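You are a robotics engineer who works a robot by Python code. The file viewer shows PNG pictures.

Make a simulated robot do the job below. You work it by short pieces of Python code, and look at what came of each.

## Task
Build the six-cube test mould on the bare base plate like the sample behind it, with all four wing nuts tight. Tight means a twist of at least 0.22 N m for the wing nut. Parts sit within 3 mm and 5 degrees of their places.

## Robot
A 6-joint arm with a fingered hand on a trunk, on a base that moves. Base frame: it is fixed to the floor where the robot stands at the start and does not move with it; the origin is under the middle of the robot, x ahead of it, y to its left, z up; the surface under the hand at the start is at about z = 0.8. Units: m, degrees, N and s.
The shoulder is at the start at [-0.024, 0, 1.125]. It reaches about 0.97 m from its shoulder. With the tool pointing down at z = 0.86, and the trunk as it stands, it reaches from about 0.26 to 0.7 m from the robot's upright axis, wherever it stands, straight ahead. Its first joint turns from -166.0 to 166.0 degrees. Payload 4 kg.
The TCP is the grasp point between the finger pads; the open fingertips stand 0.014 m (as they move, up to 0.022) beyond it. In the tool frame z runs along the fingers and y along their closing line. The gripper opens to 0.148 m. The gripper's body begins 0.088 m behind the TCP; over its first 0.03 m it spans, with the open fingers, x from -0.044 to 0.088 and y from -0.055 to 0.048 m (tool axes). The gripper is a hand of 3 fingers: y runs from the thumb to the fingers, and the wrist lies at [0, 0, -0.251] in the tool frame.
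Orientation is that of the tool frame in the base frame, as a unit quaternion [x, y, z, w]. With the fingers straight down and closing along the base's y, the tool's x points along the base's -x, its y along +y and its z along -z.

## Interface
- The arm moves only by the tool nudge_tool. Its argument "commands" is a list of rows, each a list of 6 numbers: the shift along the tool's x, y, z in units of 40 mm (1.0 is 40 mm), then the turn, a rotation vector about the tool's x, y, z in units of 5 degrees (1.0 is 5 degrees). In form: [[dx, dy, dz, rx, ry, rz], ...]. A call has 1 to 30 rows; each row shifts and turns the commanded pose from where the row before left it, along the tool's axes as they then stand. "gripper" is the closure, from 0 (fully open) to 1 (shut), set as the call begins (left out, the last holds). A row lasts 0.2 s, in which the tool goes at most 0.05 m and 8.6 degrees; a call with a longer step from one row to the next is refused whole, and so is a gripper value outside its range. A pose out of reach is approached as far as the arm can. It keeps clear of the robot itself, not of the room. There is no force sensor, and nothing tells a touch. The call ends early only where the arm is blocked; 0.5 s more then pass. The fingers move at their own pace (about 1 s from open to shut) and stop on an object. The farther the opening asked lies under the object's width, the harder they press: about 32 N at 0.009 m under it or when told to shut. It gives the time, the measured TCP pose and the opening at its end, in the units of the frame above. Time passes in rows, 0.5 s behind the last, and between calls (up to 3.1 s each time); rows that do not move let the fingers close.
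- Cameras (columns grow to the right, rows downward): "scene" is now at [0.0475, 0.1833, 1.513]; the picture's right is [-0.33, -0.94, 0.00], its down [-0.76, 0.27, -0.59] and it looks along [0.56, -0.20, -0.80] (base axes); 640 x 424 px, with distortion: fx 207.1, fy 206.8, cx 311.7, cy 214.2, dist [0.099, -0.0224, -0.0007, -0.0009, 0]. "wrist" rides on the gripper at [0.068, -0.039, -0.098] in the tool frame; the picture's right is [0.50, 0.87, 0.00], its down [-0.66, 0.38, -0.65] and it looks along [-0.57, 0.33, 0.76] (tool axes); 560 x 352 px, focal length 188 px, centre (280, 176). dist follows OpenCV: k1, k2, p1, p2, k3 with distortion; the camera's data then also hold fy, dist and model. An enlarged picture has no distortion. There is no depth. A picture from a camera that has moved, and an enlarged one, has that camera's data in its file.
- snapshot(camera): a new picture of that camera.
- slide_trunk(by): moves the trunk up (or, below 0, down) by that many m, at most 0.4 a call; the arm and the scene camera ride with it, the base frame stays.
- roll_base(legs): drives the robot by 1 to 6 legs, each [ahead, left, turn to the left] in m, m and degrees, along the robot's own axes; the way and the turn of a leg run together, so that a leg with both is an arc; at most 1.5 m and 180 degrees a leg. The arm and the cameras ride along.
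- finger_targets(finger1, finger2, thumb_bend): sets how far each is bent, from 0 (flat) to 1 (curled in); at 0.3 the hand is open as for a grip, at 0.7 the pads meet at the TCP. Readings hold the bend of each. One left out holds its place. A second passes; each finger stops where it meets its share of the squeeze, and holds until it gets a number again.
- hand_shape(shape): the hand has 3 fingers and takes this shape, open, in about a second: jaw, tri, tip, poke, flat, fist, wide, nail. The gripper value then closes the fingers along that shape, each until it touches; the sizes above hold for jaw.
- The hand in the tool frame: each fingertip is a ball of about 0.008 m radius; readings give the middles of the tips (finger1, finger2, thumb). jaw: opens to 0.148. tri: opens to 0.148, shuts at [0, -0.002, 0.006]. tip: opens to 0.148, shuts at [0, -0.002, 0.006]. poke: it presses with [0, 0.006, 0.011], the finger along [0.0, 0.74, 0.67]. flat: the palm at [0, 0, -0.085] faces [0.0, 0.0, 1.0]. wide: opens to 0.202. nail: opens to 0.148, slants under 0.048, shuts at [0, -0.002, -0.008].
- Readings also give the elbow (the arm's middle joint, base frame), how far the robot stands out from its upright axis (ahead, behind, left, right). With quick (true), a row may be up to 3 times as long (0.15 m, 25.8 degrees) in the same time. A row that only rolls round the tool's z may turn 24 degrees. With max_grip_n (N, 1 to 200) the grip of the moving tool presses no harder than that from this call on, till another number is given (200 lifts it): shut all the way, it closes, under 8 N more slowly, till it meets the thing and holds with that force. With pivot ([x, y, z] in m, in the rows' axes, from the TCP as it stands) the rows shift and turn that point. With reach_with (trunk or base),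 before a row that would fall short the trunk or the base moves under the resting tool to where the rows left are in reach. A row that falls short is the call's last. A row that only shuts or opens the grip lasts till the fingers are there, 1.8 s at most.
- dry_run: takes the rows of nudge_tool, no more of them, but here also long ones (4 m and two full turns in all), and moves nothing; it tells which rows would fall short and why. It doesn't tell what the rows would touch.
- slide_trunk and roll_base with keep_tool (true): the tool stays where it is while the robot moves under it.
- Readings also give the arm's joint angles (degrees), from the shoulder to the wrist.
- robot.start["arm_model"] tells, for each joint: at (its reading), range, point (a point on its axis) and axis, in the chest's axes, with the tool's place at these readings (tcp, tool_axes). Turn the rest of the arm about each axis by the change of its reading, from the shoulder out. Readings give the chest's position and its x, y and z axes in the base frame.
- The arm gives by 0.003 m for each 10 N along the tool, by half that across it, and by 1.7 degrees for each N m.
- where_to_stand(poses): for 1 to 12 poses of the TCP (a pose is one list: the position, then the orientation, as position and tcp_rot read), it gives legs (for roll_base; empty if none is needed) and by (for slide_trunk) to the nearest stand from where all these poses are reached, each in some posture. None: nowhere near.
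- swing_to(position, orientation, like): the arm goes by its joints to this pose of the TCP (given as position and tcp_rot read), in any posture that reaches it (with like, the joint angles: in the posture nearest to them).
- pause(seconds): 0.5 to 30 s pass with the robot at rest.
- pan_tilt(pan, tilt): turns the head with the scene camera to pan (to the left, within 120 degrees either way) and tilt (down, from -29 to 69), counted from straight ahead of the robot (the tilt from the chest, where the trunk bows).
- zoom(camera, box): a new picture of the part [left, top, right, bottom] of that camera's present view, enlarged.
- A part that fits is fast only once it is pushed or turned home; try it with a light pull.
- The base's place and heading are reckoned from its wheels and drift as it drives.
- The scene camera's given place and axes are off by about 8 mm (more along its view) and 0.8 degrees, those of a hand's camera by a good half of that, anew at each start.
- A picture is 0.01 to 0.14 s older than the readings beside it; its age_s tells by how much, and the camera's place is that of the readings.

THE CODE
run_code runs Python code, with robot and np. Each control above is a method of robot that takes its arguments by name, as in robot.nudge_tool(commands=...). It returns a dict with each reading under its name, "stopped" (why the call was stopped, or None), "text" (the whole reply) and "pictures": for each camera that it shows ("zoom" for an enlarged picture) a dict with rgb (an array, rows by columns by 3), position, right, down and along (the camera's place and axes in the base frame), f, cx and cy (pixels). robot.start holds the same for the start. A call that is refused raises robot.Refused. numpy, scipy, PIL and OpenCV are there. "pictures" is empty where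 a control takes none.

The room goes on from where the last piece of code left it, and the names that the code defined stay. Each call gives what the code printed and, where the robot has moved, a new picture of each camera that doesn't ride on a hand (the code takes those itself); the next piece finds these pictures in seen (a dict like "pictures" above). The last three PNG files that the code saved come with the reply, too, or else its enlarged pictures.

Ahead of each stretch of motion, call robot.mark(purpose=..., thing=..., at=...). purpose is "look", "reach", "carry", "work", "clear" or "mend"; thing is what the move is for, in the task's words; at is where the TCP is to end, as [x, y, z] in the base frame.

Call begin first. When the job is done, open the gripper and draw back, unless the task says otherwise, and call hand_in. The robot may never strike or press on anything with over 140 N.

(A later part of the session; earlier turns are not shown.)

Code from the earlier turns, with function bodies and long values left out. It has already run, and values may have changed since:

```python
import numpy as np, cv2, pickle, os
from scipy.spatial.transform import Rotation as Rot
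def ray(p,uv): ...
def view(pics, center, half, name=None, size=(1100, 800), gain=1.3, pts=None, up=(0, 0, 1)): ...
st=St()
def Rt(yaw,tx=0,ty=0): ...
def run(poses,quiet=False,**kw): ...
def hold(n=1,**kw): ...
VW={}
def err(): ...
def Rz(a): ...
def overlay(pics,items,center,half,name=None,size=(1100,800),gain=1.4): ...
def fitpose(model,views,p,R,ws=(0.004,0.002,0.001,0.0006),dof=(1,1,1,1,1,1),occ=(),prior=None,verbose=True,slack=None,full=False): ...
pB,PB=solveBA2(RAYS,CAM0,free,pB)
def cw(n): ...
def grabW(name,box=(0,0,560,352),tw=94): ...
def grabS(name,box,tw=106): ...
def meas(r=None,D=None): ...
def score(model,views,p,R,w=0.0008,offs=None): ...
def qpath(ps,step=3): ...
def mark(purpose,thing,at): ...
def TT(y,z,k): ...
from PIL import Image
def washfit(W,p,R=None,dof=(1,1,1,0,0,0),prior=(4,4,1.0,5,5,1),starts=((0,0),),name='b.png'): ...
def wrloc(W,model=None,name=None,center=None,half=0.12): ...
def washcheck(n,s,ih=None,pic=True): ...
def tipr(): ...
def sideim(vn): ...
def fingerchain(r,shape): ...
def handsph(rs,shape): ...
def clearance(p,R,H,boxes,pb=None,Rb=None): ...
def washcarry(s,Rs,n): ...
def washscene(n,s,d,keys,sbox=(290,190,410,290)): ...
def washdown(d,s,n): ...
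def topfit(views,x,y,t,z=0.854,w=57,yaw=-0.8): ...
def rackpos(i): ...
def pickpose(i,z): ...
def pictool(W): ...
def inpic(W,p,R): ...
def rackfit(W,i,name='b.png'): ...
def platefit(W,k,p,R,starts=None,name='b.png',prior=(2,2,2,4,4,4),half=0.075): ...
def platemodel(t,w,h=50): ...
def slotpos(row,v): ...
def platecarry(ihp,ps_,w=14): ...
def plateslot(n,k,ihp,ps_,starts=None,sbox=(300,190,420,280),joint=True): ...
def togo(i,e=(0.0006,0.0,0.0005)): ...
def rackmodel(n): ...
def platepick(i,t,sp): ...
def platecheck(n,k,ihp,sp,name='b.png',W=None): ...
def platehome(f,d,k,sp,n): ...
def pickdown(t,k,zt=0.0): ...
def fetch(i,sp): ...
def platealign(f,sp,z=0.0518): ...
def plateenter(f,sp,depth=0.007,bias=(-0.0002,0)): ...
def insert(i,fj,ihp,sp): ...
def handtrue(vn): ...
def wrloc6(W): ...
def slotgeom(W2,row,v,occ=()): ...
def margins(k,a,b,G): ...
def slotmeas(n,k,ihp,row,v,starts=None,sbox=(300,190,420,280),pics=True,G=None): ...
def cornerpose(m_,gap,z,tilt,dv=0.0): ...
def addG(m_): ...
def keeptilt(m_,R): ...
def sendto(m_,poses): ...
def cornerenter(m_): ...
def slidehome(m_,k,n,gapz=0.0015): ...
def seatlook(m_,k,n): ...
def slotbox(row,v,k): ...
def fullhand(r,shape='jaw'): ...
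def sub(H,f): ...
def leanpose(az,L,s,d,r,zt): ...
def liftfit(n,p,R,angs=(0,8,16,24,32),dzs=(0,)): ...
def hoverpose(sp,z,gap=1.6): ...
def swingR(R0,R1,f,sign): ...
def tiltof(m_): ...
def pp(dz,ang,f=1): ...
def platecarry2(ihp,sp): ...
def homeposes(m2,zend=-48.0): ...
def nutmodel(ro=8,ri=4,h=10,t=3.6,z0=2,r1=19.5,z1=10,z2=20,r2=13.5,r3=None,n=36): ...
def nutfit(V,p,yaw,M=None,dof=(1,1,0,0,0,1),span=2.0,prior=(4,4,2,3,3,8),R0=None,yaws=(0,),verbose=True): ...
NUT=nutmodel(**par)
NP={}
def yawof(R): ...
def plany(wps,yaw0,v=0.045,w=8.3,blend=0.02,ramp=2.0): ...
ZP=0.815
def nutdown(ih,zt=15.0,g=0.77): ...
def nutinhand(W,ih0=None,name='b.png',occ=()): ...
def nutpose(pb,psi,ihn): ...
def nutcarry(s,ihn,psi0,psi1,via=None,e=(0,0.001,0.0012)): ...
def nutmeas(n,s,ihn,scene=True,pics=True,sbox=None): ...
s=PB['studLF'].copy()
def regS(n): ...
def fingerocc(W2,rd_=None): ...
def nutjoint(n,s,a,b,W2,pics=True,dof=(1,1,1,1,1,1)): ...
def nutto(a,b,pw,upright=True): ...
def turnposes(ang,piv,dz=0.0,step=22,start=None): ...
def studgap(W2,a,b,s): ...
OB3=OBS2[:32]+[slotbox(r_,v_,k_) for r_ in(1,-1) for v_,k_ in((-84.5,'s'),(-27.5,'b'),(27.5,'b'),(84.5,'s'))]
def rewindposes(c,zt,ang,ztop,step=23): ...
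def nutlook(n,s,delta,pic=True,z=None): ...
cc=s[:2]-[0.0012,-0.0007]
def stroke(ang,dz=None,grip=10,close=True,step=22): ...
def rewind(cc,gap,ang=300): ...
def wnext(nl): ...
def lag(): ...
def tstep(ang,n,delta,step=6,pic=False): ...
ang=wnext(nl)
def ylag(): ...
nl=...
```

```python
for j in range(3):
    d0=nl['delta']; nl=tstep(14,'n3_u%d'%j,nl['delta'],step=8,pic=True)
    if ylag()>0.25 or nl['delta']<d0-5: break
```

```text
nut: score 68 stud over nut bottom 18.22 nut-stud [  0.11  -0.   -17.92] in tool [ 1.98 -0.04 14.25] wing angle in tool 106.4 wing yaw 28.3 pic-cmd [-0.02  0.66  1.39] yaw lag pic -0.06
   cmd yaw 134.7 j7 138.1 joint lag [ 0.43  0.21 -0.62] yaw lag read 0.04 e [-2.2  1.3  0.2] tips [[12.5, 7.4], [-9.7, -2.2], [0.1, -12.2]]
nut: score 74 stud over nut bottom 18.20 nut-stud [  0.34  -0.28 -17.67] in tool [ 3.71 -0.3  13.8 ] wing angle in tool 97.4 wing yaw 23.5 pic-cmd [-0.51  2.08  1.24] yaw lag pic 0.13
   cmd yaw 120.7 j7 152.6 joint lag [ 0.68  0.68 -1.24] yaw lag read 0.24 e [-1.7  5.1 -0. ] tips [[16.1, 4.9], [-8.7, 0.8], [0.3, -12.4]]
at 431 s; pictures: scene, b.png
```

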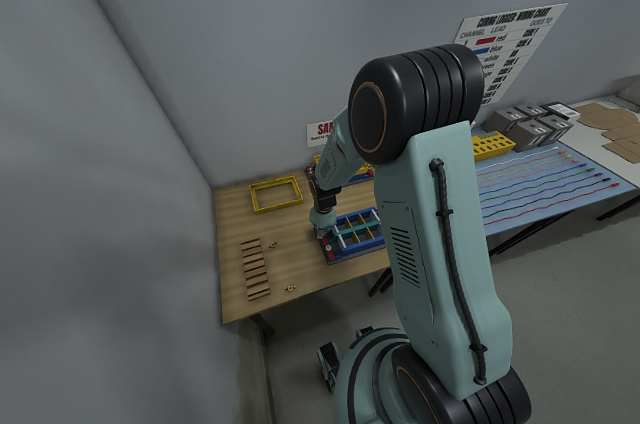

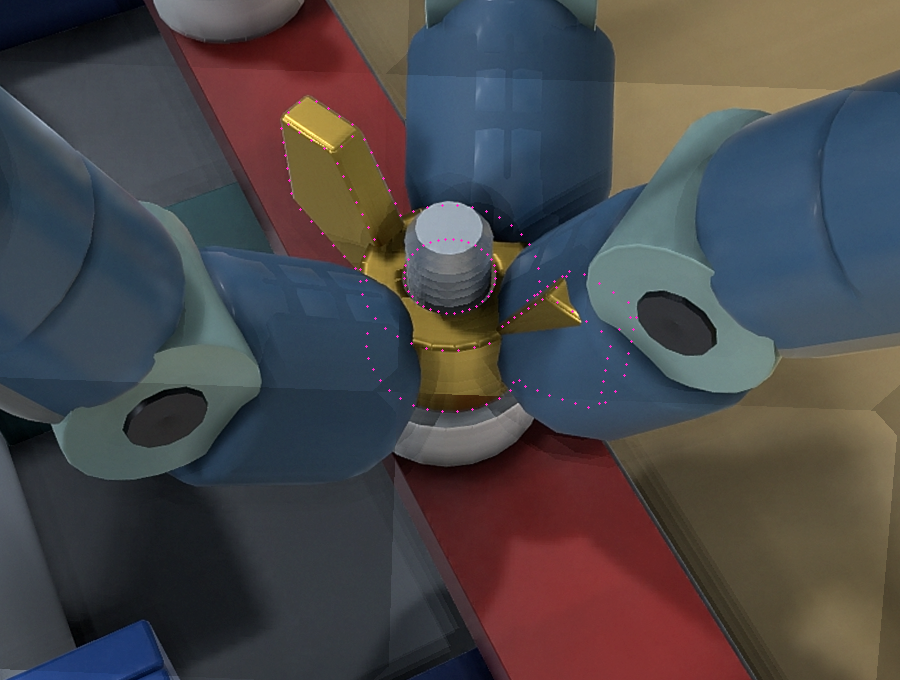

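```python
def give(n):
    W2=wrloc6(cw('w'+n)); pt_,Rt_=pictool(W2); p,R=VW['w'+n]['cmd']; r=VW['w'+n]['r']; pm,Rm=meas(r,VW['w'+n]['D'])
    return (pt_-p)*1e3,np.degrees((Rt_*R.inv()).as_rotvec()),(pm-p)*1e3,np.degrees((Rm*R.inv()).as_rotvec()),yawof(R),r
def j7of(d,w):
    th5=-w[0]/np.sin(np.radians(26.3))*-1   # turn about the forearm, up positive
    return th5
for n in ['n3_e','n3_g','n3_h','n3_i','n3_j','n3_k','n3_l','n3_m','n3_n','n3_o','n3_p','n3_q','n3_r','n3_s0','n3_s1','n3_s2','n3_t0','n3_t1','n3_u0','n3_u1']:
    d,w,dm,wm,y,r=give(n); print(n.ljust(6),'yaw %6.1f'%y,'pic',np.round(d,1),np.round(w,2),'read',np.round(dm,1),np.round(wm,2),r.get('joint angles'),np.round(r['chest axes'][0][1]*57.3,2) if 'chest axes' in r else '',np.round(r['chest axes'][1][2]*57.3,2) if 'chest axes' in r else '')
```

```text
n3_e   yaw   72.0 pic [ 1.1 -1.5  2.6] [ 0.13 -0.01 -0.24] read [-0.1  1.   1.5] [ 0.    0.   -0.19] [-2.3, 28.5, 0.0, 116.3, -0.7, 27.7, -158.9] -0.21 0.0
n3_g   yaw   72.0 pic [ 1.4 -1.7  4.8] [ 0.01 -0.12 -0.29] read [-0.5  0.6  2.7] [-0.09 -0.07 -0.19] [-2.4, 29.9, 0.0, 116.1, -1.0, 26.4, -158.4] -0.21 0.02
n3_h   yaw  -93.0 pic [1.  0.2 4.1] [ 0.17  0.06 -0.09] read [-0.   1.1  3.5] [ 0.09  0.24 -0.2 ] [-1.9, 30.3, 0.0, 115.4, -0.6, 26.9, 5.6] -0.21 0.02
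n3_i   yaw  107.0 pic [ 1.4 -0.5  3.1] [-0.29 -0.03  0.08] read [-0.   1.1  2.2] [-0.09  0.07 -0.13] [-2.1, 29.9, 0.0, 116.2, -0.6, 26.3, 165.7] -0.21 -0.01
n3_j   yaw   47.0 pic [ 0.6 -0.8  2.2] [ 0.13  0.34 -0.11] read [-1.2  0.5  0.5] [ 0.01  0.26 -0.13] [-2.0, 30.1, 0.0, 115.7, -0.4, 26.9, -134.5] -0.21 0.0
n3_k   yaw  107.0 pic [ 1.3 -0.1  1.6] [-0.1   0.22 -0.17] read [-0.8  2.1  0.8] [-0.12  0.23 -0.13] [-2.2, 30.3, 0.0, 115.7, -0.7, 26.7, 166.0] -0.21 0.0
n3_l   yaw   47.0 pic [ 1.  -0.5  2. ] [-0.28  0.27 -0.2 ] read [-0.5  1.8  1.3] [-0.35  0.22 -0.28] [-2.3, 30.2, 0.0, 115.6, -1.4, 26.8, -133.3] -0.21 0.01
n3_m   yaw  107.0 pic [ 2.3 -0.   1.4] [ 0.06 -0.05 -0.61] read [1.3 1.9 0.3] [ 0.    0.   -0.54] [-2.1, 30.3, 0.0, 115.8, -0.6, 26.3, 166.1] -0.21 -0.01
n3_n   yaw   53.4 pic [ 0.9 -1.3  1.9] [-0.13  0.28 -0.22] read [0.6 0.2 0.6] [-0.1   0.2  -0.09] [-2.1, 30.3, 0.0, 115.7, -0.8, 26.6, -140.4] -0.21 0.0
n3_o   yaw  107.0 pic [ 1.4 -3.2  1.5] [-0.09  0.15 -0.48] read [-0.7 -1.2  0.4] [-0.02  0.16 -0.79] [-1.9, 30.5, 0.0, 115.7, -0.8, 26.4, 166.3] -0.21 0.03
n3_p   yaw   52.7 pic [ 0.2 -0.3  1.7] [ 0.    0.37 -0.23] read [-0.7  1.3  1.5] [ 0.05  0.41 -0.22] [-2.1, 30.5, 0.0, 115.7, -0.6, 26.5, -139.8] -0.21 0.0
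n3_q   yaw -122.3 pic [ 0.9 -0.8  0.9] [-0.07  0.33 -0.03] read [-0.7  0.6  0.2] [-0.07  0.36 -0.14] [-2.0, 30.6, 0.0, 115.7, -1.1, 26.4, 35.4] -0.2 0.04
n3_r   yaw -142.3 pic [ 0.7 -0.7  1.3] [-0.09  0.45 -0.18] read [-1.2  0.5  0.2] [-0.29  0.5  -0.08] [-2.1, 30.7, 0.0, 115.5, -1.2, 26.7, 55.6] -0.21 0.05
n3_s0  yaw -157.3 pic [-0.1 -1.1  0.8] [ 0.12  0.25 -0.23] read [-1.7 -1.3 -0.1] [ 0.18  0.27 -0.16] [-1.9, 30.6, 0.0, 116.0, -0.4, 26.1, 69.8] -0.2 0.03
n3_s1  yaw -172.3 pic [-0.7 -1.1  0.9] [ 0.24  0.33 -0.13] read [-2.  -0.4 -0.3] [ 0.1   0.24 -0.19] [-1.9, 30.6, 0.0, 116.1, -0.4, 26.1, 84.6] -0.2 0.03
n3_s2  yaw  172.7 pic [-0.7  0.2  0.9] [ 0.13  0.4  -0.08] read [-2.2  0.1 -0.1] [ 0.03  0.46 -0.1 ] [-1.9, 30.6, 0.0, 115.9, -0.4, 26.3, 99.6] -0.2 0.02
n3_t0  yaw  160.7 pic [-0.6 -0.7  1.1] [-0.03  0.45 -0.15] read [-1.5  0.8  0.2] [-0.02  0.58  0.02] [-2.1, 30.6, 0.0, 115.9, -0.8, 26.5, 112.1] -0.21 0.02
n3_t1  yaw  148.7 pic [-0.6 -0.2  1.3] [-0.29  0.23 -0.2 ] read [-1.4  1.2  0.2] [-0.49  0.37 -0.22] [-2.3, 30.6, 0.0, 116.0, -1.5, 26.2, 125.1] -0.2 0.0
n3_u0  yaw  134.7 pic [-0.   0.7  1.4] [ 0.08  0.39 -0.06] read [-2.2  1.3  0.2] [-0.08  0.41  0.04] [-2.2, 30.6, 0.0, 115.8, -0.7, 26.4, 138.1] -0.2 -0.02
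n3_u1  yaw  120.7 pic [-0.5  2.1  1.2] [-0.12  0.47  0.13] read [-1.7  5.1 -0. ] [-0.23  0.53  0.24] [-2.4, 30.7, 0.0, 115.8, -1.1, 26.5, 152.6] -0.2 -0.04
at 431 s; pictures: none, as the robot has not moved
```

```python
RK=20.0; pk=np.array([0,RK/2e3,0]); GK=1-(2*RK-16)/148
def keypose(cc,wy,z,alpha=42,near=0):
    # fingers 1 and 2 stand alpha degrees behind the wings
    y=wy+alpha; y=y+180*np.round((near-y)/180); R=Rt(y); return np.r_[cc,z]-R.apply(pk),R,y
pK,RK_,yK=keypose(cc,nl['wy'],0.8553,near=245); print(yK,pK)
HK=fullhand(RK); print([clearance(np.r_[s[:2],0.857]-Rt(yK-d).apply(pk),Rt(yK-d),HK,OB3)[0] for d in(0,20,40,60,80)])
p0,R0=st.cp.copy(),st.cR; y0=yawof(R0); tot=yK-y0
A=[0,5,14]+list(np.linspace(14,tot-6,6)[1:])+[tot,tot,tot]; Z=[p0[2]+0.001,p0[2]+0.008,0.868,0.874,0.874,0.874,0.874,0.874,0.868,0.859,0.8553]
ps=[(np.r_[p0[:2]+(pK[:2]-p0[:2])*np.clip((j-2)/5,0,1),z],Rt(y0+a_)) for j,(a_,z) in enumerate(zip(A,Z))]
mark('reach','wing nut',pK); run(ps,gripper=GK,max_grip_n=40,quick=True)
nl=nutlook('n3_v',s,42,z=0.838); print(give('n3_v')[:4])
```

```text
245.4605689944053 [0.55182108 0.03829483 0.8553    ]
[np.float64(13.1), np.float64(10.9), np.float64(13.1), np.float64(14.0), np.float64(14.0)]
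t 433.5 stop=None pos [0.552  0.0393 0.8563] yaw -114.81 zax [-0.0023 -0.0038 -1.    ] open 0.0259
   meas-cmd mm [0.2 1.  1. ] deg [-0.22  0.13 -0.27] bend [0.63, 0.63, 0.63] tips [[0.0184, 0.0102, 0.0058], [-0.0171, 0.01, 0.0061], [-0.0003, -0.0211, 0.0044]]
   q [-2.7, 29.2, 0.0, 117.5, -1.0, 26.0, 28.3] chest [0.0831, 0.0208, 1.1296] base [0.1378, 0.0192, 0.0]
Traceback (most recent call last):
  File "code248", line 11, in <module>
    nl=nutlook('n3_v',s,42,z=0.838); print(give('n3_v')[:4])
  File "code240", line 8, in nutlook
    W2=wrloc6(grabW('w'+n,(60,0,520,330))); pt_,Rt_=pictool(W2); occ=fingerocc(W2); res=[]
              ~~~~~^^^^^^^^^^^^^^^^^^^^^^
  File "code38", line 13, in grabW
    VW[name]={'pics':tiles('wrist',list(box),tw),'r':rd(),'D':st.D,'cmd':(st.cp.copy(),st.cR)}; return cw(name)
                     ~~~~~^^^^^^^^^^^^^^^^^^^^^^
  File "code5", line 12, in tiles
    out.append(Z(cam,[int(round(x)),int(round(y)),int(round(x+tw)),int(round(y+th))]))
               ~^^^^^^^^^^^^^^^^^^^^^^^^^^^^^^^^^^^^^^^^^^^^^^^^^^^^^^^^^^^^^^^^^^^^^
TypeError: 'list' object is not callable
at 434 s; pictures: scene
```

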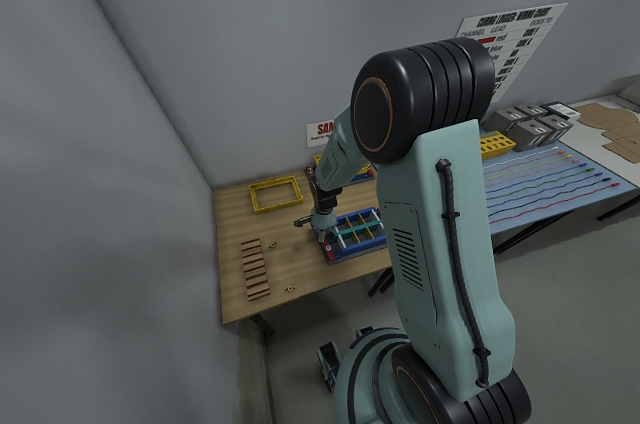

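```python
def Z(cam,box,name=None):
    z=robot.zoom(camera=cam,box=box)
    p=z['pictures']['zoom']
    if name: Image.fromarray(p['rgb']).save(name)
    return p
nl=nutlook('n3_v',s,42,z=0.838); print(give('n3_v')[:4])
```

```text
nut: score 91 stud over nut bottom 18.04 nut-stud [ -0.06   0.45 -17.33] in tool [-0.98 10.78 18.7 ] wing angle in tool 42.9 wing yaw 22.3 pic-cmd [0.95 1.   2.17] yaw lag pic -0.21
(array([0.95020899, 0.99926936, 2.17039561]), array([ 0.01078717,  0.30002387, -0.21446308]), array([0.17466172, 1.02008182, 1.        ]), array([-0.22064788,  0.13051849, -0.2667536 ]))
at 434 s; pictures: b.png
```

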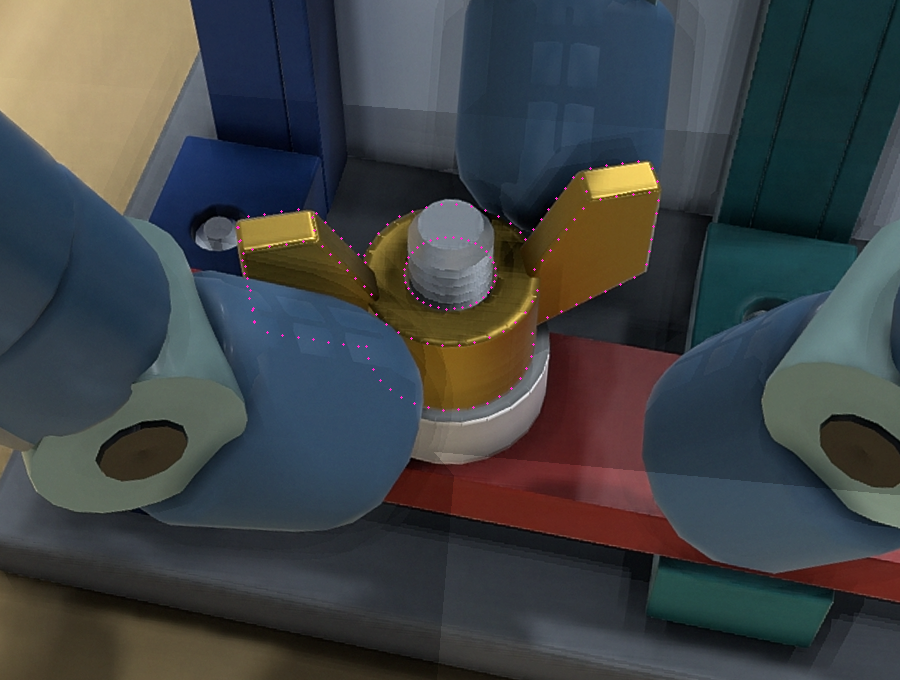

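```python
def kstep(ang,n,nl,piv,pic=False):
    mark('work','wing nut',st.cp)
    run(turnposes(ang,piv,0,step=8),quiet=True); nl=nutlook(n,s,nl['delta']-ang*0.7,pic=pic,z=0.838); d,w,dm,wm,y,r=give(n)
    print('   pic',np.round(d,1),np.round(w,2),'read',np.round(dm,1),np.round(wm,2),'j',r['joint angles'][0],r['joint angles'][4],round(r['joint angles'][6]+y,1),'tips',np.round(np.array(r['fingertips'])*1e3,1).tolist())
    nl['lag']=(w[2]+wm[2])/2; return nl
pv=np.array([-0.0005,0.0104,0])
nl=kstep(18,'n3_w0',nl,pv)
nl=kstep(8,'n3_w1',nl,pv,pic=True)
```

```text
nut: score 71 stud over nut bottom 17.97 nut-stud [ -0.05   0.18 -17.55] in tool [-1.12 11.06 19.42] wing angle in tool 25.1 wing yaw 22.2 pic-cmd [1.03 0.99 2.66] yaw lag pic -0.17
   pic [1.  1.  2.7] [ 0.14  0.23 -0.17] read [0.5 1.5 2. ] [-0.09  0.21 -0.23] j -3.0 -0.9 -86.0 tips [[17.8, 8.5, 5.6], [-17.1, 11.5, 5.7], [-0.3, -21.1, 4.4]]
nut: score 76 stud over nut bottom 17.90 nut-stud [ -0.07   0.06 -17.76] in tool [-1.27 10.75 19.22] wing angle in tool 17.7 wing yaw 21.5 pic-cmd [1.46 0.75 2.23] yaw lag pic -0.19
   pic [1.5 0.7 2.2] [ 0.05  0.24 -0.19] read [0.2 2.3 2.1] [ 0.07  0.15 -0.22] j -3.1 -1.1 -85.8 tips [[17.1, 8.0, 5.8], [-17.4, 13.6, 7.1], [-0.3, -21.1, 4.4]]
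at 435 s; pictures: scene, b.png
```

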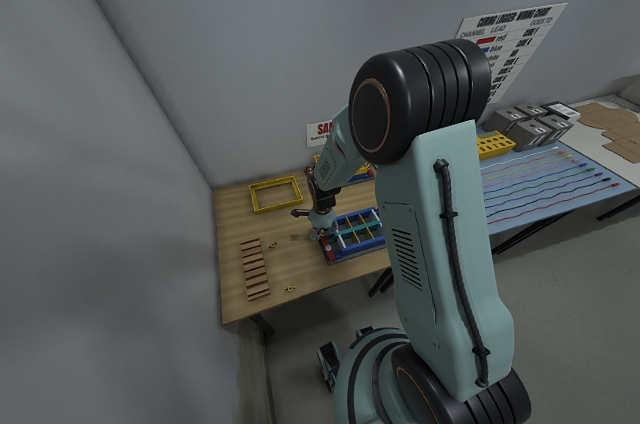

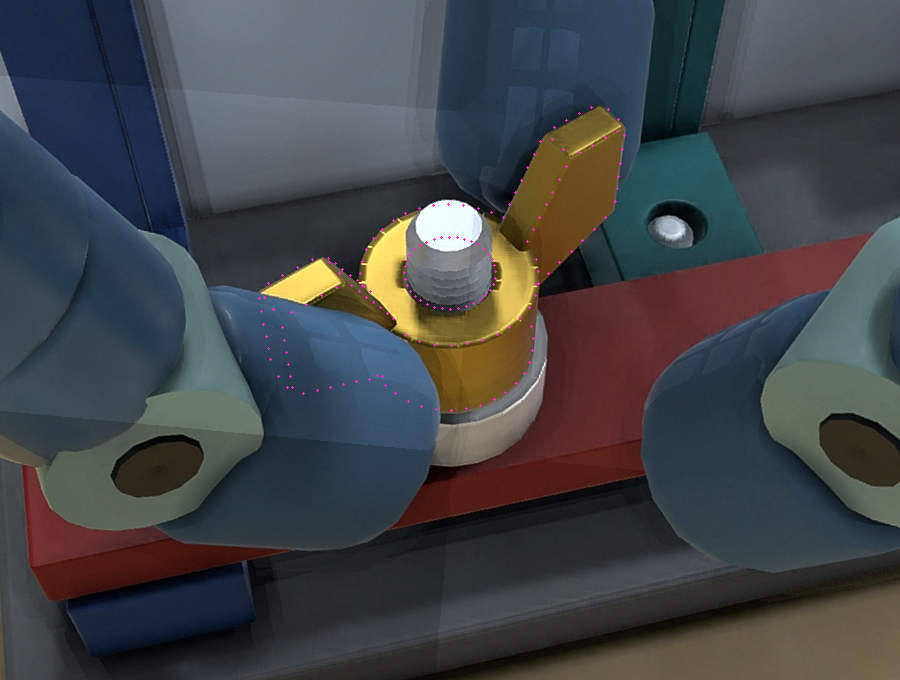

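```python
for j in range(2):
    nl=kstep(9,'n3_x%d'%j,nl,pv,pic=True)
    if nl['lag']>0.35: break
```

```text
nut: score 76 stud over nut bottom 18.07 nut-stud [ -0.38  -0.07 -18.38] in tool [-1.59 10.8  19.98] wing angle in tool 17.8 wing yaw 13.1 pic-cmd [1.35 0.8  2.31] yaw lag pic 0.47
   pic [1.3 0.8 2.3] [-0.26  0.08  0.47] read [0.6 1.7 0.9] [-0.28  0.16  0.48] j -3.4 -1.6 -85.6 tips [[17.1, 8.0, 5.8], [-17.8, 12.1, 6.9], [-0.3, -21.1, 4.4]]
at 436 s; pictures: scene, b.png
```

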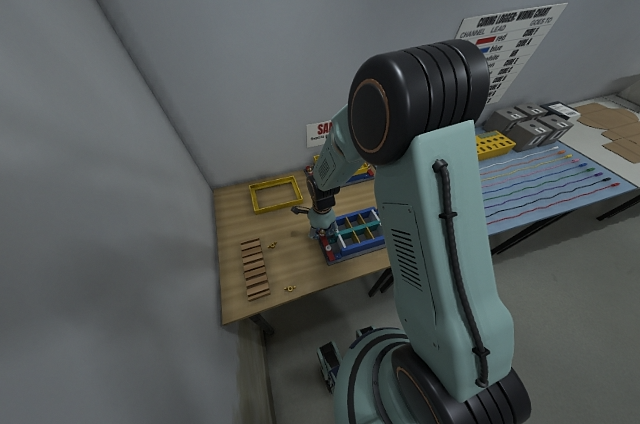

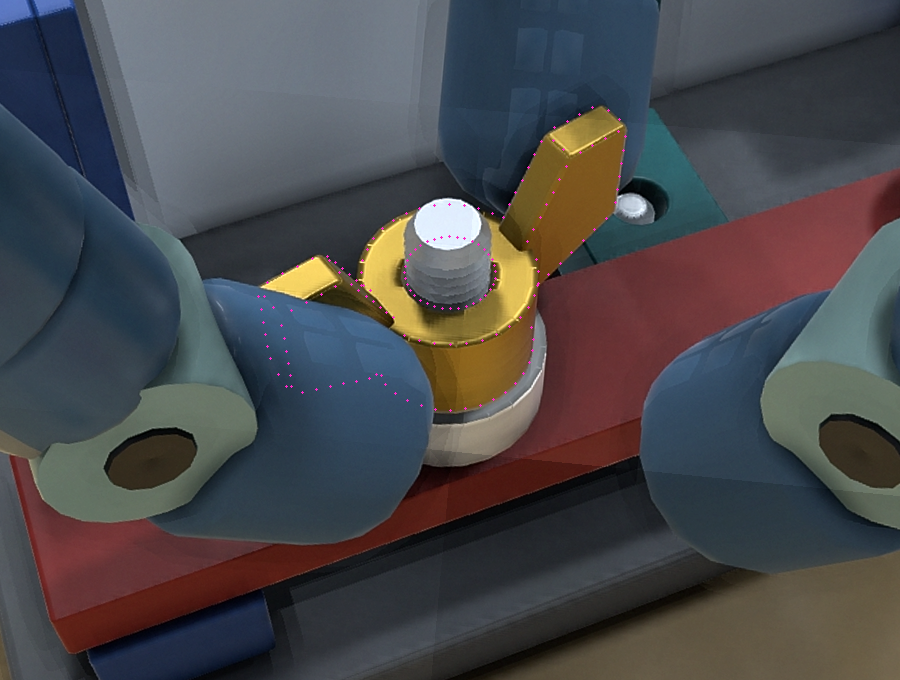

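```python
nl=kstep(7,'n3_x1',nl,pv,pic=True)
```

```text
nut: score 66 stud over nut bottom 18.14 nut-stud [ -0.18   0.02 -18.09] in tool [-1.34 10.6  19.74] wing angle in tool 19.0 wing yaw 4.5 pic-cmd [1.59 0.56 2.34] yaw lag pic 0.04
   pic [1.6 0.6 2.3] [-0.3   0.11  0.04] read [-0.   0.6  0.7] [-0.27  0.18  0.05] j -3.5 -2.0 -84.8 tips [[17.1, 8.7, 5.3], [-17.9, 11.9, 6.0], [-0.3, -21.1, 4.4]]
at 437 s; pictures: scene, b.png
```

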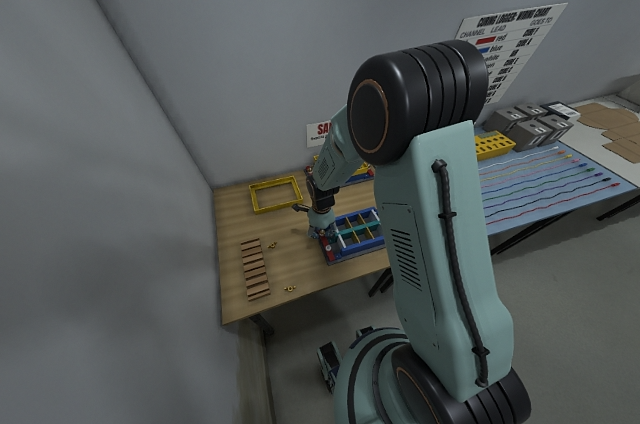

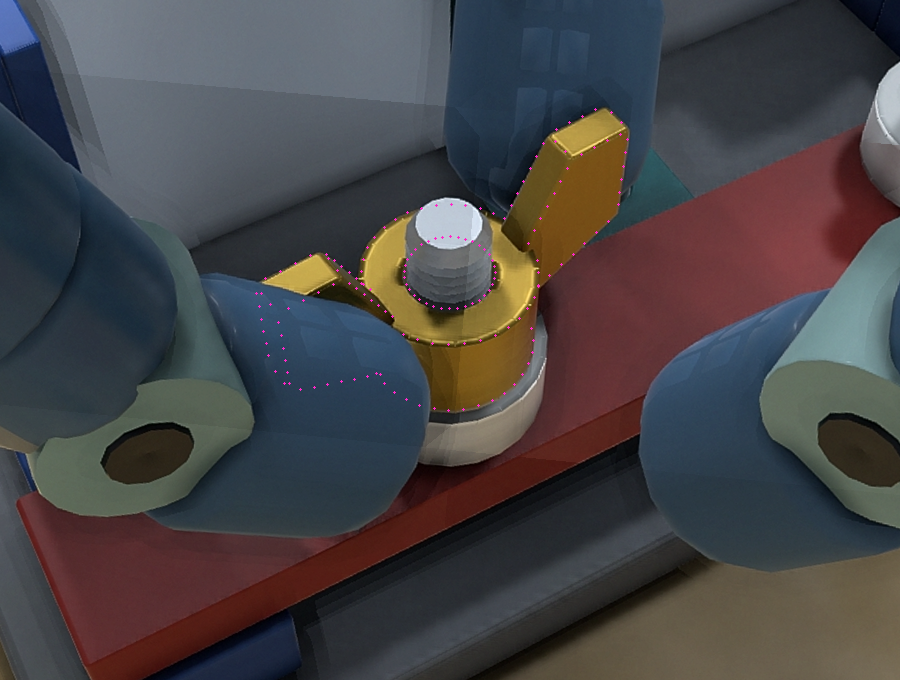

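```python
pv=np.array([-0.001,0.0106,0])
for j in range(2):
    nl=kstep(12,'n3_y%d'%j,nl,pv,pic=True)
    if nl['delta']<12: break
```

```text
nut: score 76 stud over nut bottom 18.12 nut-stud [  0.04   0.   -17.75] in tool [-1.59 10.53 19.18] wing angle in tool 17.7 wing yaw 174.0 pic-cmd [2.05 0.39 2.16] yaw lag pic 0.24
   pic [2.1 0.4 2.2] [-0.11  0.13  0.24] read [-0.1  1.3  0.8] [-0.48  0.18  0.1 ] j -3.5 -1.7 -85.3 tips [[17.1, 8.7, 5.3], [-19.2, 12.0, 6.4], [-0.3, -21.1, 4.4]]
nut: score 83 stud over nut bottom 18.26 nut-stud [  0.25  -0.13 -17.74] in tool [-1.36 10.36 18.91] wing angle in tool 16.6 wing yaw 163.2 pic-cmd [ 2.04 -0.1   1.94] yaw lag pic 0.36
   pic [ 2.  -0.1  1.9] [0.14 0.22 0.35] read [-0.   1.3  1.6] [-0.11  0.11  0.51] j -3.4 -1.2 274.0 tips [[18.2, 7.1, 5.6], [-19.2, 12.0, 6.4], [-0.3, -21.1, 4.4]]
at 439 s; pictures: scene, b.png
```

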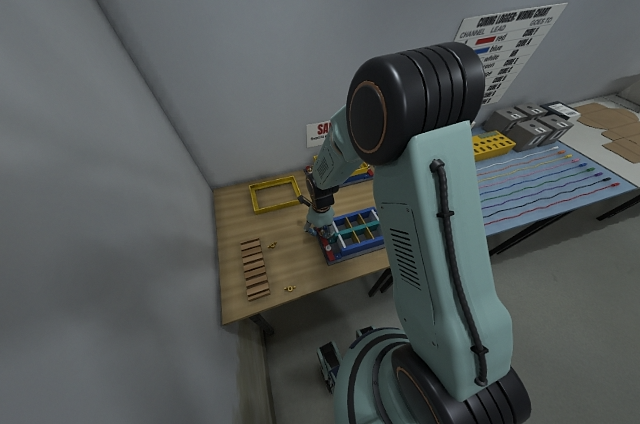

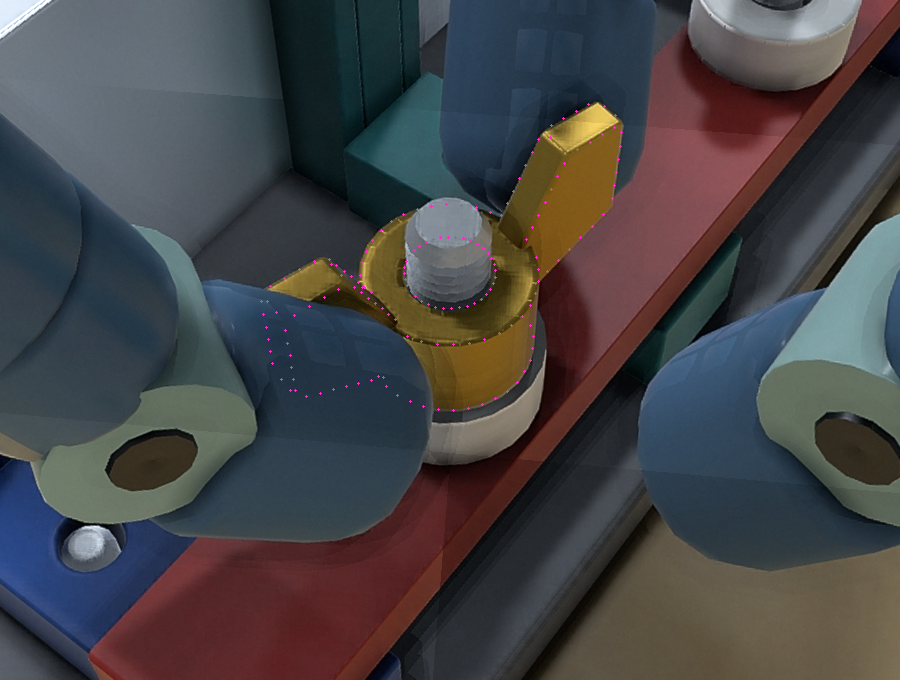

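```python
nl=kstep(12,'n3_z0',nl,pv,pic=True)
```

```text
nut: score 81 stud over nut bottom 18.35 nut-stud [  0.12  -0.21 -18.22] in tool [-1.21 10.4  19.6 ] wing angle in tool 13.2 wing yaw 154.8 pic-cmd [ 1.74 -0.02  2.06] yaw lag pic 0.53
   pic [ 1.7 -0.   2.1] [-0.28  0.4   0.53] read [-1.   1.1  0.8] [-0.42  0.39  0.68] j -3.5 -1.7 274.4 tips [[18.2, 7.1, 5.6], [-17.8, 13.2, 6.8], [-0.3, -21.1, 4.4]]
at 440 s; pictures: scene, b.png
```

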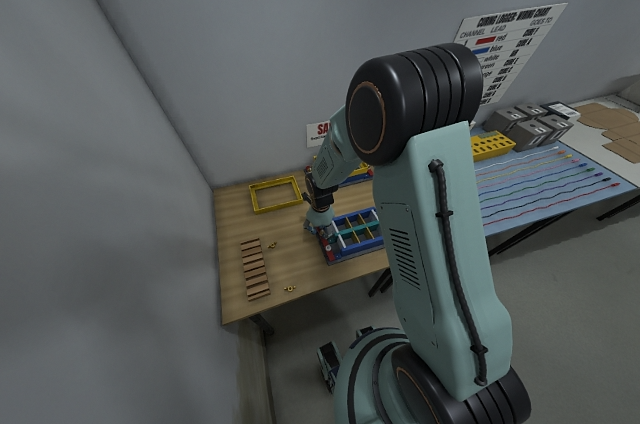

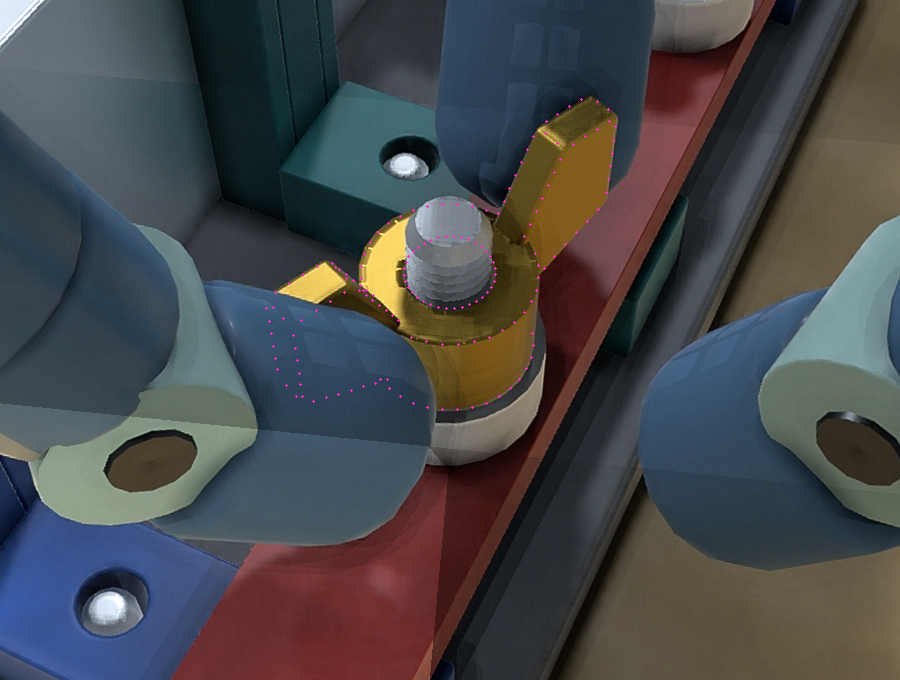

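```python
def unwrapyaw():
    """commanded yaw, unwrapped by the last joint's reading"""
    j=st.r['joint angles']; y=yawof(st.cR); est=-j[0]-j[6]-90+2.5; return y+360*np.round((est-y)/360)
def leavekey(pv,back=22):
    y0=unwrapyaw(); c=st.cp+st.cR.apply(pv); out=[]
    for a_,dz in((8,0),(16,0.002),(back,0.009),(back+3,0.021)):
        R=Rt(y0+a_); out.append((c-R.apply(pv)+[0,0,dz],R))
    return out,y0+back+3
def tonut(first,y1,pn,yn,via,zc=0.893):
    sv=(st.cp.copy(),st.cR); st.cp,st.cR=first[-1][0].copy(),first[-1][1]
    try:
        pts=[np.array(v) for v in via]+[np.r_[pn[:2],0.868]]; cum=np.cumsum([np.linalg.norm(y-x) for x,y in zip([st.cp]+pts[:-1],pts)])
        ps=plany([(p_,y1+(yn-y1)*c_/cum[-1]) for p_,c_ in zip(pts,cum)]+[(np.r_[pn[:2],0.842],yn,0.016)],y1,blend=0.015,ramp=1.5)
    finally: st.cp,st.cR=sv
    return first+ps
def nutabove(n,pn,yn):
    W=grabW(n,(120,0,480,300)); a,b=nutfit(W,pn,yn,dof=(1,1,1,0,0,1),prior=(3,3,1.5,3,3,4),span=2.5)
    overlay(W,[(NUT,a,b)],a+[0,0,0.02],0.06,'b.png',size=(900,650)); ih=inpic(W,a,b); print('nut in tool',np.round(ih[0]*1e3,2),np.round(yawof(pictool(W)[1]),2)); return (ih[0]+[0,0,0.0004],ih[1])
NUTS={'studLF':nl['wy']}
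first,y1=leavekey(pv); pn=NP['n2'][0]+[-0.0008,-0.0003,0]; yn=NP['n2'][1]-180; print(y1,yn)
ps=tonut(first,y1,pn,yn,[[0.565,0.065,0.886]]); q=qpath(ps,2); print(np.round(q[-1],1),q[:,-1].max(),len(ps))
mark('clear','wing nut',first[-1][0]); run(ps[:4],quiet=True)
mark('reach','wing nut',np.r_[pn[:2],ZP]); run(ps[4:],gripper=0.77)
ih=nutabove('n2_a',pn,yn)
S=grabS('LFdone',[300,190,420,280]); view(S,PB['studLF']-[0,0,0.01],0.06,'a.png',size=(900,650))
```

```text
-167.5394310055947 -72.0778249391794
[-23.5  38.6   0.  101.1  -5.5  33.4  10.    0. ] 1.5462607942835277e-09 18
t 444.5 stop=None pos [0.5878 0.2268 0.8434] yaw -72.40 zax [-0.0024 -0.0032 -1.    ] open 0.0343
   meas-cmd mm [0.  1.9 1.4] deg [-0.19  0.13 -0.32] bend [0.61, 0.61, 0.6] tips [[0.0225, 0.0132, 0.0048], [-0.0222, 0.0131, 0.0059], [-0.0005, -0.025, 0.0064]]
   q [-23.7, 38.7, 0.0, 100.5, -5.6, 34.1, 10.5] chest [0.0831, 0.0201, 1.1298] base [0.1378, 0.0192, 0.0]
fit pos [586.51 227.05 801.47] rpy [  0.     0.   -72.23] ['152 pts med 0.04'] sd [0.2  0.19 0.49 0.23] off []
  scores [124, 123, 50, 45, 43]
nut in tool [ 0.55 -1.35 42.17] -72.37
at 445 s; pictures: scene, b.png, a.png
```

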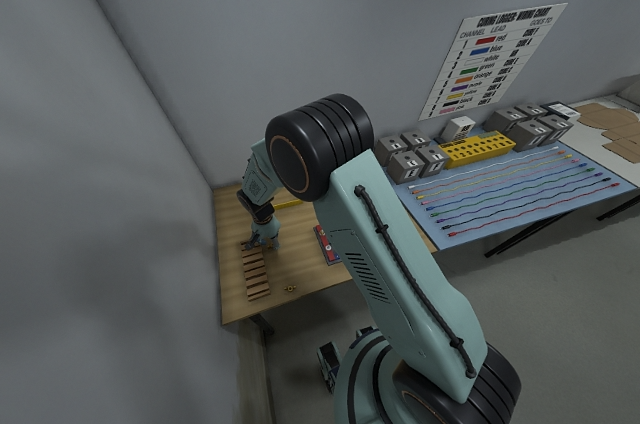

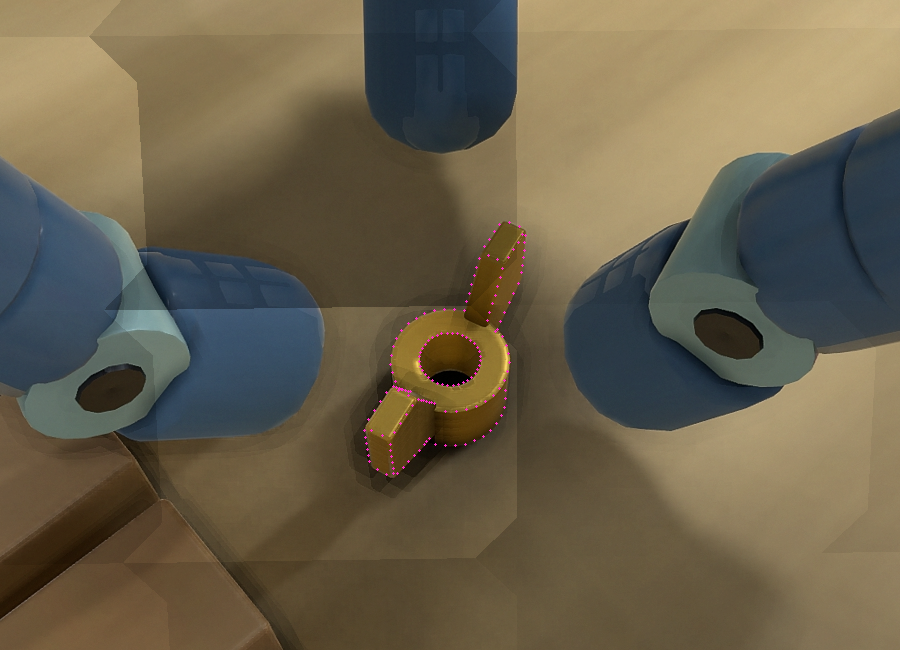

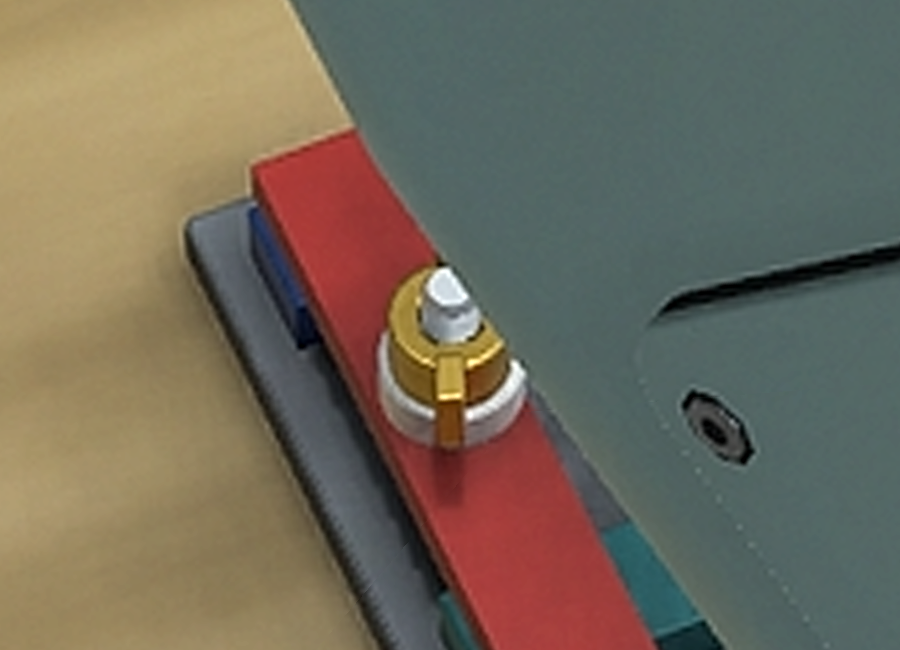

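```python
W=cw('n2_a'); a=pictool(W)[0]+pictool(W)[1].apply(ih[0]-[0,0,0.0004]); v=view(W,a+[0,0,0.02],0.06,size=(900,650))
for uv in([160,499],[118,432],[265,630]):
    d=ray(v,np.array(uv,float)); C=v['position']; print([np.round((C+d*(z-C[2])/d[2]-a)*1e3,1).tolist() for z in(0.815,0.82)])
for r_ in(25,22):
    P,Rr,lab=handsph(r_,'jaw'); X=np.r_[0,0,0.815]+Rt(yn).apply(P); k_=X[:,2]-Rr<0.8205; print(r_,np.round(np.max(X[k_,1]+np.sqrt(np.maximum(Rr[k_]**2-np.maximum(X[k_,2]-0.8205,0)**2,0)))*1e3,1))
```

```text
[[9.0, 42.1, 13.5], [6.5, 42.4, 18.5]]
[[20.7, 40.7, 13.5], [17.7, 41.1, 18.5]]
[[-13.3, 42.5, 13.5], [-14.9, 42.8, 18.5]]
25 40.5
22 38.0
at 445 s; pictures: none, as the robot has not moved
```

```python
def nutpick(n,ih,dest,g=0.8):
    d=ih[0]*1e3-np.array([0,-0.5,15.0]); p0=st.cp.copy(); R0=st.cR; H_=d[2]
    x=ih[1].apply([1,0,0]); dy=(np.degrees(np.arctan2(x[1],x[0]))+90)%180-90; R1=R0*Rz(dy if abs(dy)>1 else 0)
    run([(p0+R0.apply(np.r_[d[:2]*f,z]/1e3),R1) for f,z in((0.7,4),(1,13),(1,H_-7),(1,H_-2),(1,H_))],quiet=True,gripper=g)
    hold(1,gripper=1,max_grip_n=10,quiet=True)
    mark('carry','wing nut',dest+[0,0,0.015])
    run([(st.cp+[0,0,z],st.cR) for z in(0.004,0.013,0.024)])
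    return nutinhand2(grabW(n,(120,0,480,300)))
def nutinhand2(W,name='b.png'):
    pt_,Rt_=pictool(W); occ=fingerocc(W); F=Rot.from_euler('x',180,degrees=True); res=[]
    tp=np.array(st.r['fingertips']); c0=tp[:,:2].mean(0)
    for dl in(-8,-3,2,7):
        for dz in(0.0145,0.016):
            a,b=fitpose(NUT,[W],pt_+Rt_.apply([*c0,dz]),Rt_*Rz(dl)*F,ws=(0.002,0.0012,0.0008),prior=(1.5,1.5,1,1.5,1.5,5),occ=occ,verbose=False)
            a,b=fitpose(NUT,[W],a,b,ws=(0.0008,0.0006,0.0004),prior=(2,2,2,4,4,4),occ=occ,verbose=False); res.append((score(NUT,[W],a,b),a,b))
    res.sort(key=lambda x:-x[0]); a,b=res[0][1:]; ih=inpic(W,a,b); ax=-ih[1].apply([0,0,1]); x=ih[1].apply([1,0,0])
    print([int(r[0]) for r in res],'nut bottom in tool',np.round(ih[0]*1e3,2),'axis lean (x,y) deg',np.round(np.degrees(ax[:2]),2),'wing angle',round((np.degrees(np.arctan2(x[1],x[0]))+90)%180-90,2))
    if name: overlay(W,[(NUT,a,b)],a+b.apply([0,0,0.008]),0.04,name,size=(900,650))
    return ih
s=PB['studLN'].copy()
ihn=nutpick('n2_b',ih,s)
```

```text
t 447.9 stop=None pos [0.5878 0.2264 0.8387] yaw -72.30 zax [-0.0012 -0.0016 -1.    ] open 0.0134
   meas-cmd mm [1.  1.2 0.3] deg [-0.09  0.07 -0.23] bend [0.69, 0.67, 0.65] tips [[0.0096, 0.0047, 0.0051], [-0.0118, 0.0076, 0.0061], [0.0, -0.0148, 0.0048]]
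   q [-23.7, 39.0, 0.0, 100.9, -5.7, 33.4, 10.7] chest [0.0831, 0.0201, 1.1298] base [0.1377, 0.0192, 0.0]
[110, 54, 52, 46, 42, 42, 41, 39] nut bottom in tool [-2.99 -1.98 14.58] axis lean (x,y) deg [1.3  0.89] wing angle -7.06
at 448 s; pictures: scene, b.png
```

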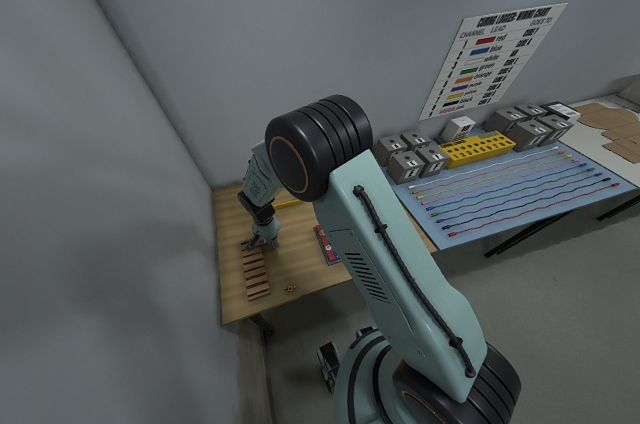

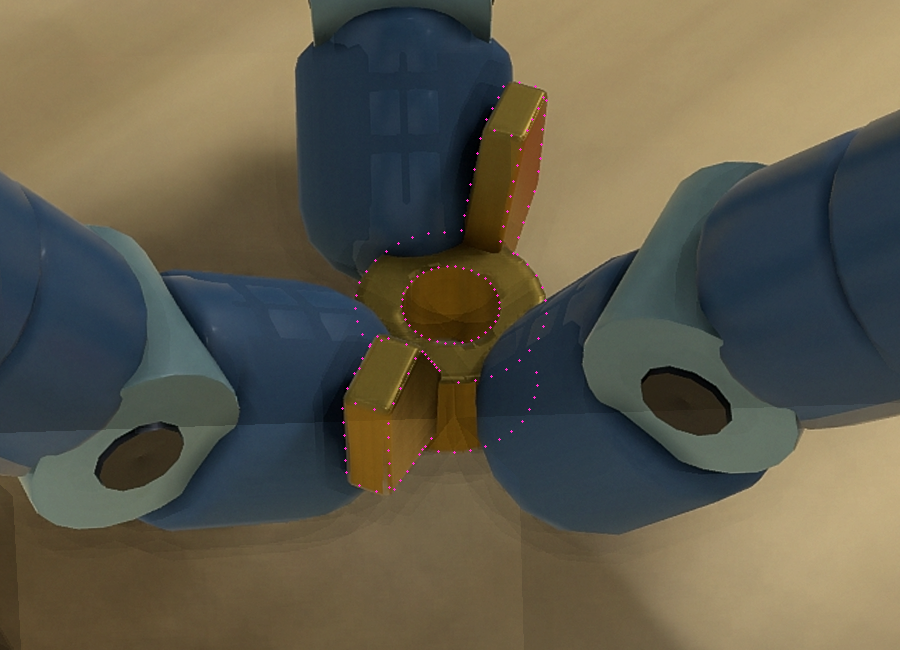

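```python
def upright(ih): 
    x=ih[1].apply([1,0,0]); return (ih[0]+[-0.0004,0.0003,0.0008],Rz(np.degrees(np.arctan2(x[1],x[0])))*Rot.from_euler('x',180,degrees=True))
def nutmeas2(n,s,ihn,pics=True):
    W2=wrloc6(grabW('w'+n,(60,0,520,330))); grabS('s'+n,[300,190,420,280]); pt_,Rt_=pictool(W2); occ=fingerocc(W2); res=[]
    for dp in((0,0,0),(0.7,0,0),(-0.7,0,0),(0,0.7,0),(0,-0.7,0)):
        a,b=fitpose(NUT,[W2],pt_+Rt_.apply(ihn[0]+np.array(dp)/1e3),Rt_*ihn[1],ws=(0.0012,0.0008,0.0006,0.0004),prior=(2,2,2,3,3,4),occ=occ,verbose=False); res.append((score(NUT,[W2],a,b),a,b))
    sc,a,b=max(res,key=lambda x:x[0]); a2,b2=nutjoint(n,s,a,b,W2,pics=pics)
    ih=inpic(W2,a2,b2); print('in tool',np.round(ih[0]*1e3,2),'pic-cmd',np.round((pt_-st.cp)*1e3,2)); return dict(f=(a2,b2),fw=(a,b),ih=ih,W=W2)
psi=79.0
ps=nutcarry(s,upright(ihn),unwrapyaw(),psi,e=(0.001,-0.0007,0.0028)); q=qpath(ps,2); print(np.round(q[-1],1),q[:,-1].max(),len(ps))
run(ps); mn=nutmeas2('n2_c',s,ihn)
```

```text
[  -2.    22.3    0.   129.2   -0.7   20.9 -166.4    0. ] 2.2454777374525673e-09 21
t 452.5 stop=None pos [0.492  0.0338 0.8724] yaw 78.75 zax [-0.0044 -0.001  -1.    ] open 0.0141
   meas-cmd mm [-0.9  1.8  0.8] deg [-0.06  0.25 -0.25] bend [0.69, 0.67, 0.65] tips [[0.0092, 0.0061, 0.0062], [-0.0136, 0.0067, 0.0066], [0.0, -0.0148, 0.0048]]
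   q [-2.2, 22.2, 0.0, 129.1, -1.1, 21.4, -165.6] chest [0.0831, 0.0201, 1.1298] base [0.1378, 0.0192, 0.0]
wrist nut-stud [-0.43 -1.06  2.73] tilt [0.08 1.06] wing yaw -95.2 scores 108 23
joint nut-stud [-0.87 -0.15  1.22] tilt [-0.15  1.  ] wing yaw -95.4 scores 81 76
in tool [-3.37 -1.37 15.68] pic-cmd [ 0.51 -0.88  1.33]
at 453 s; pictures: scene, a.png, b.png
```

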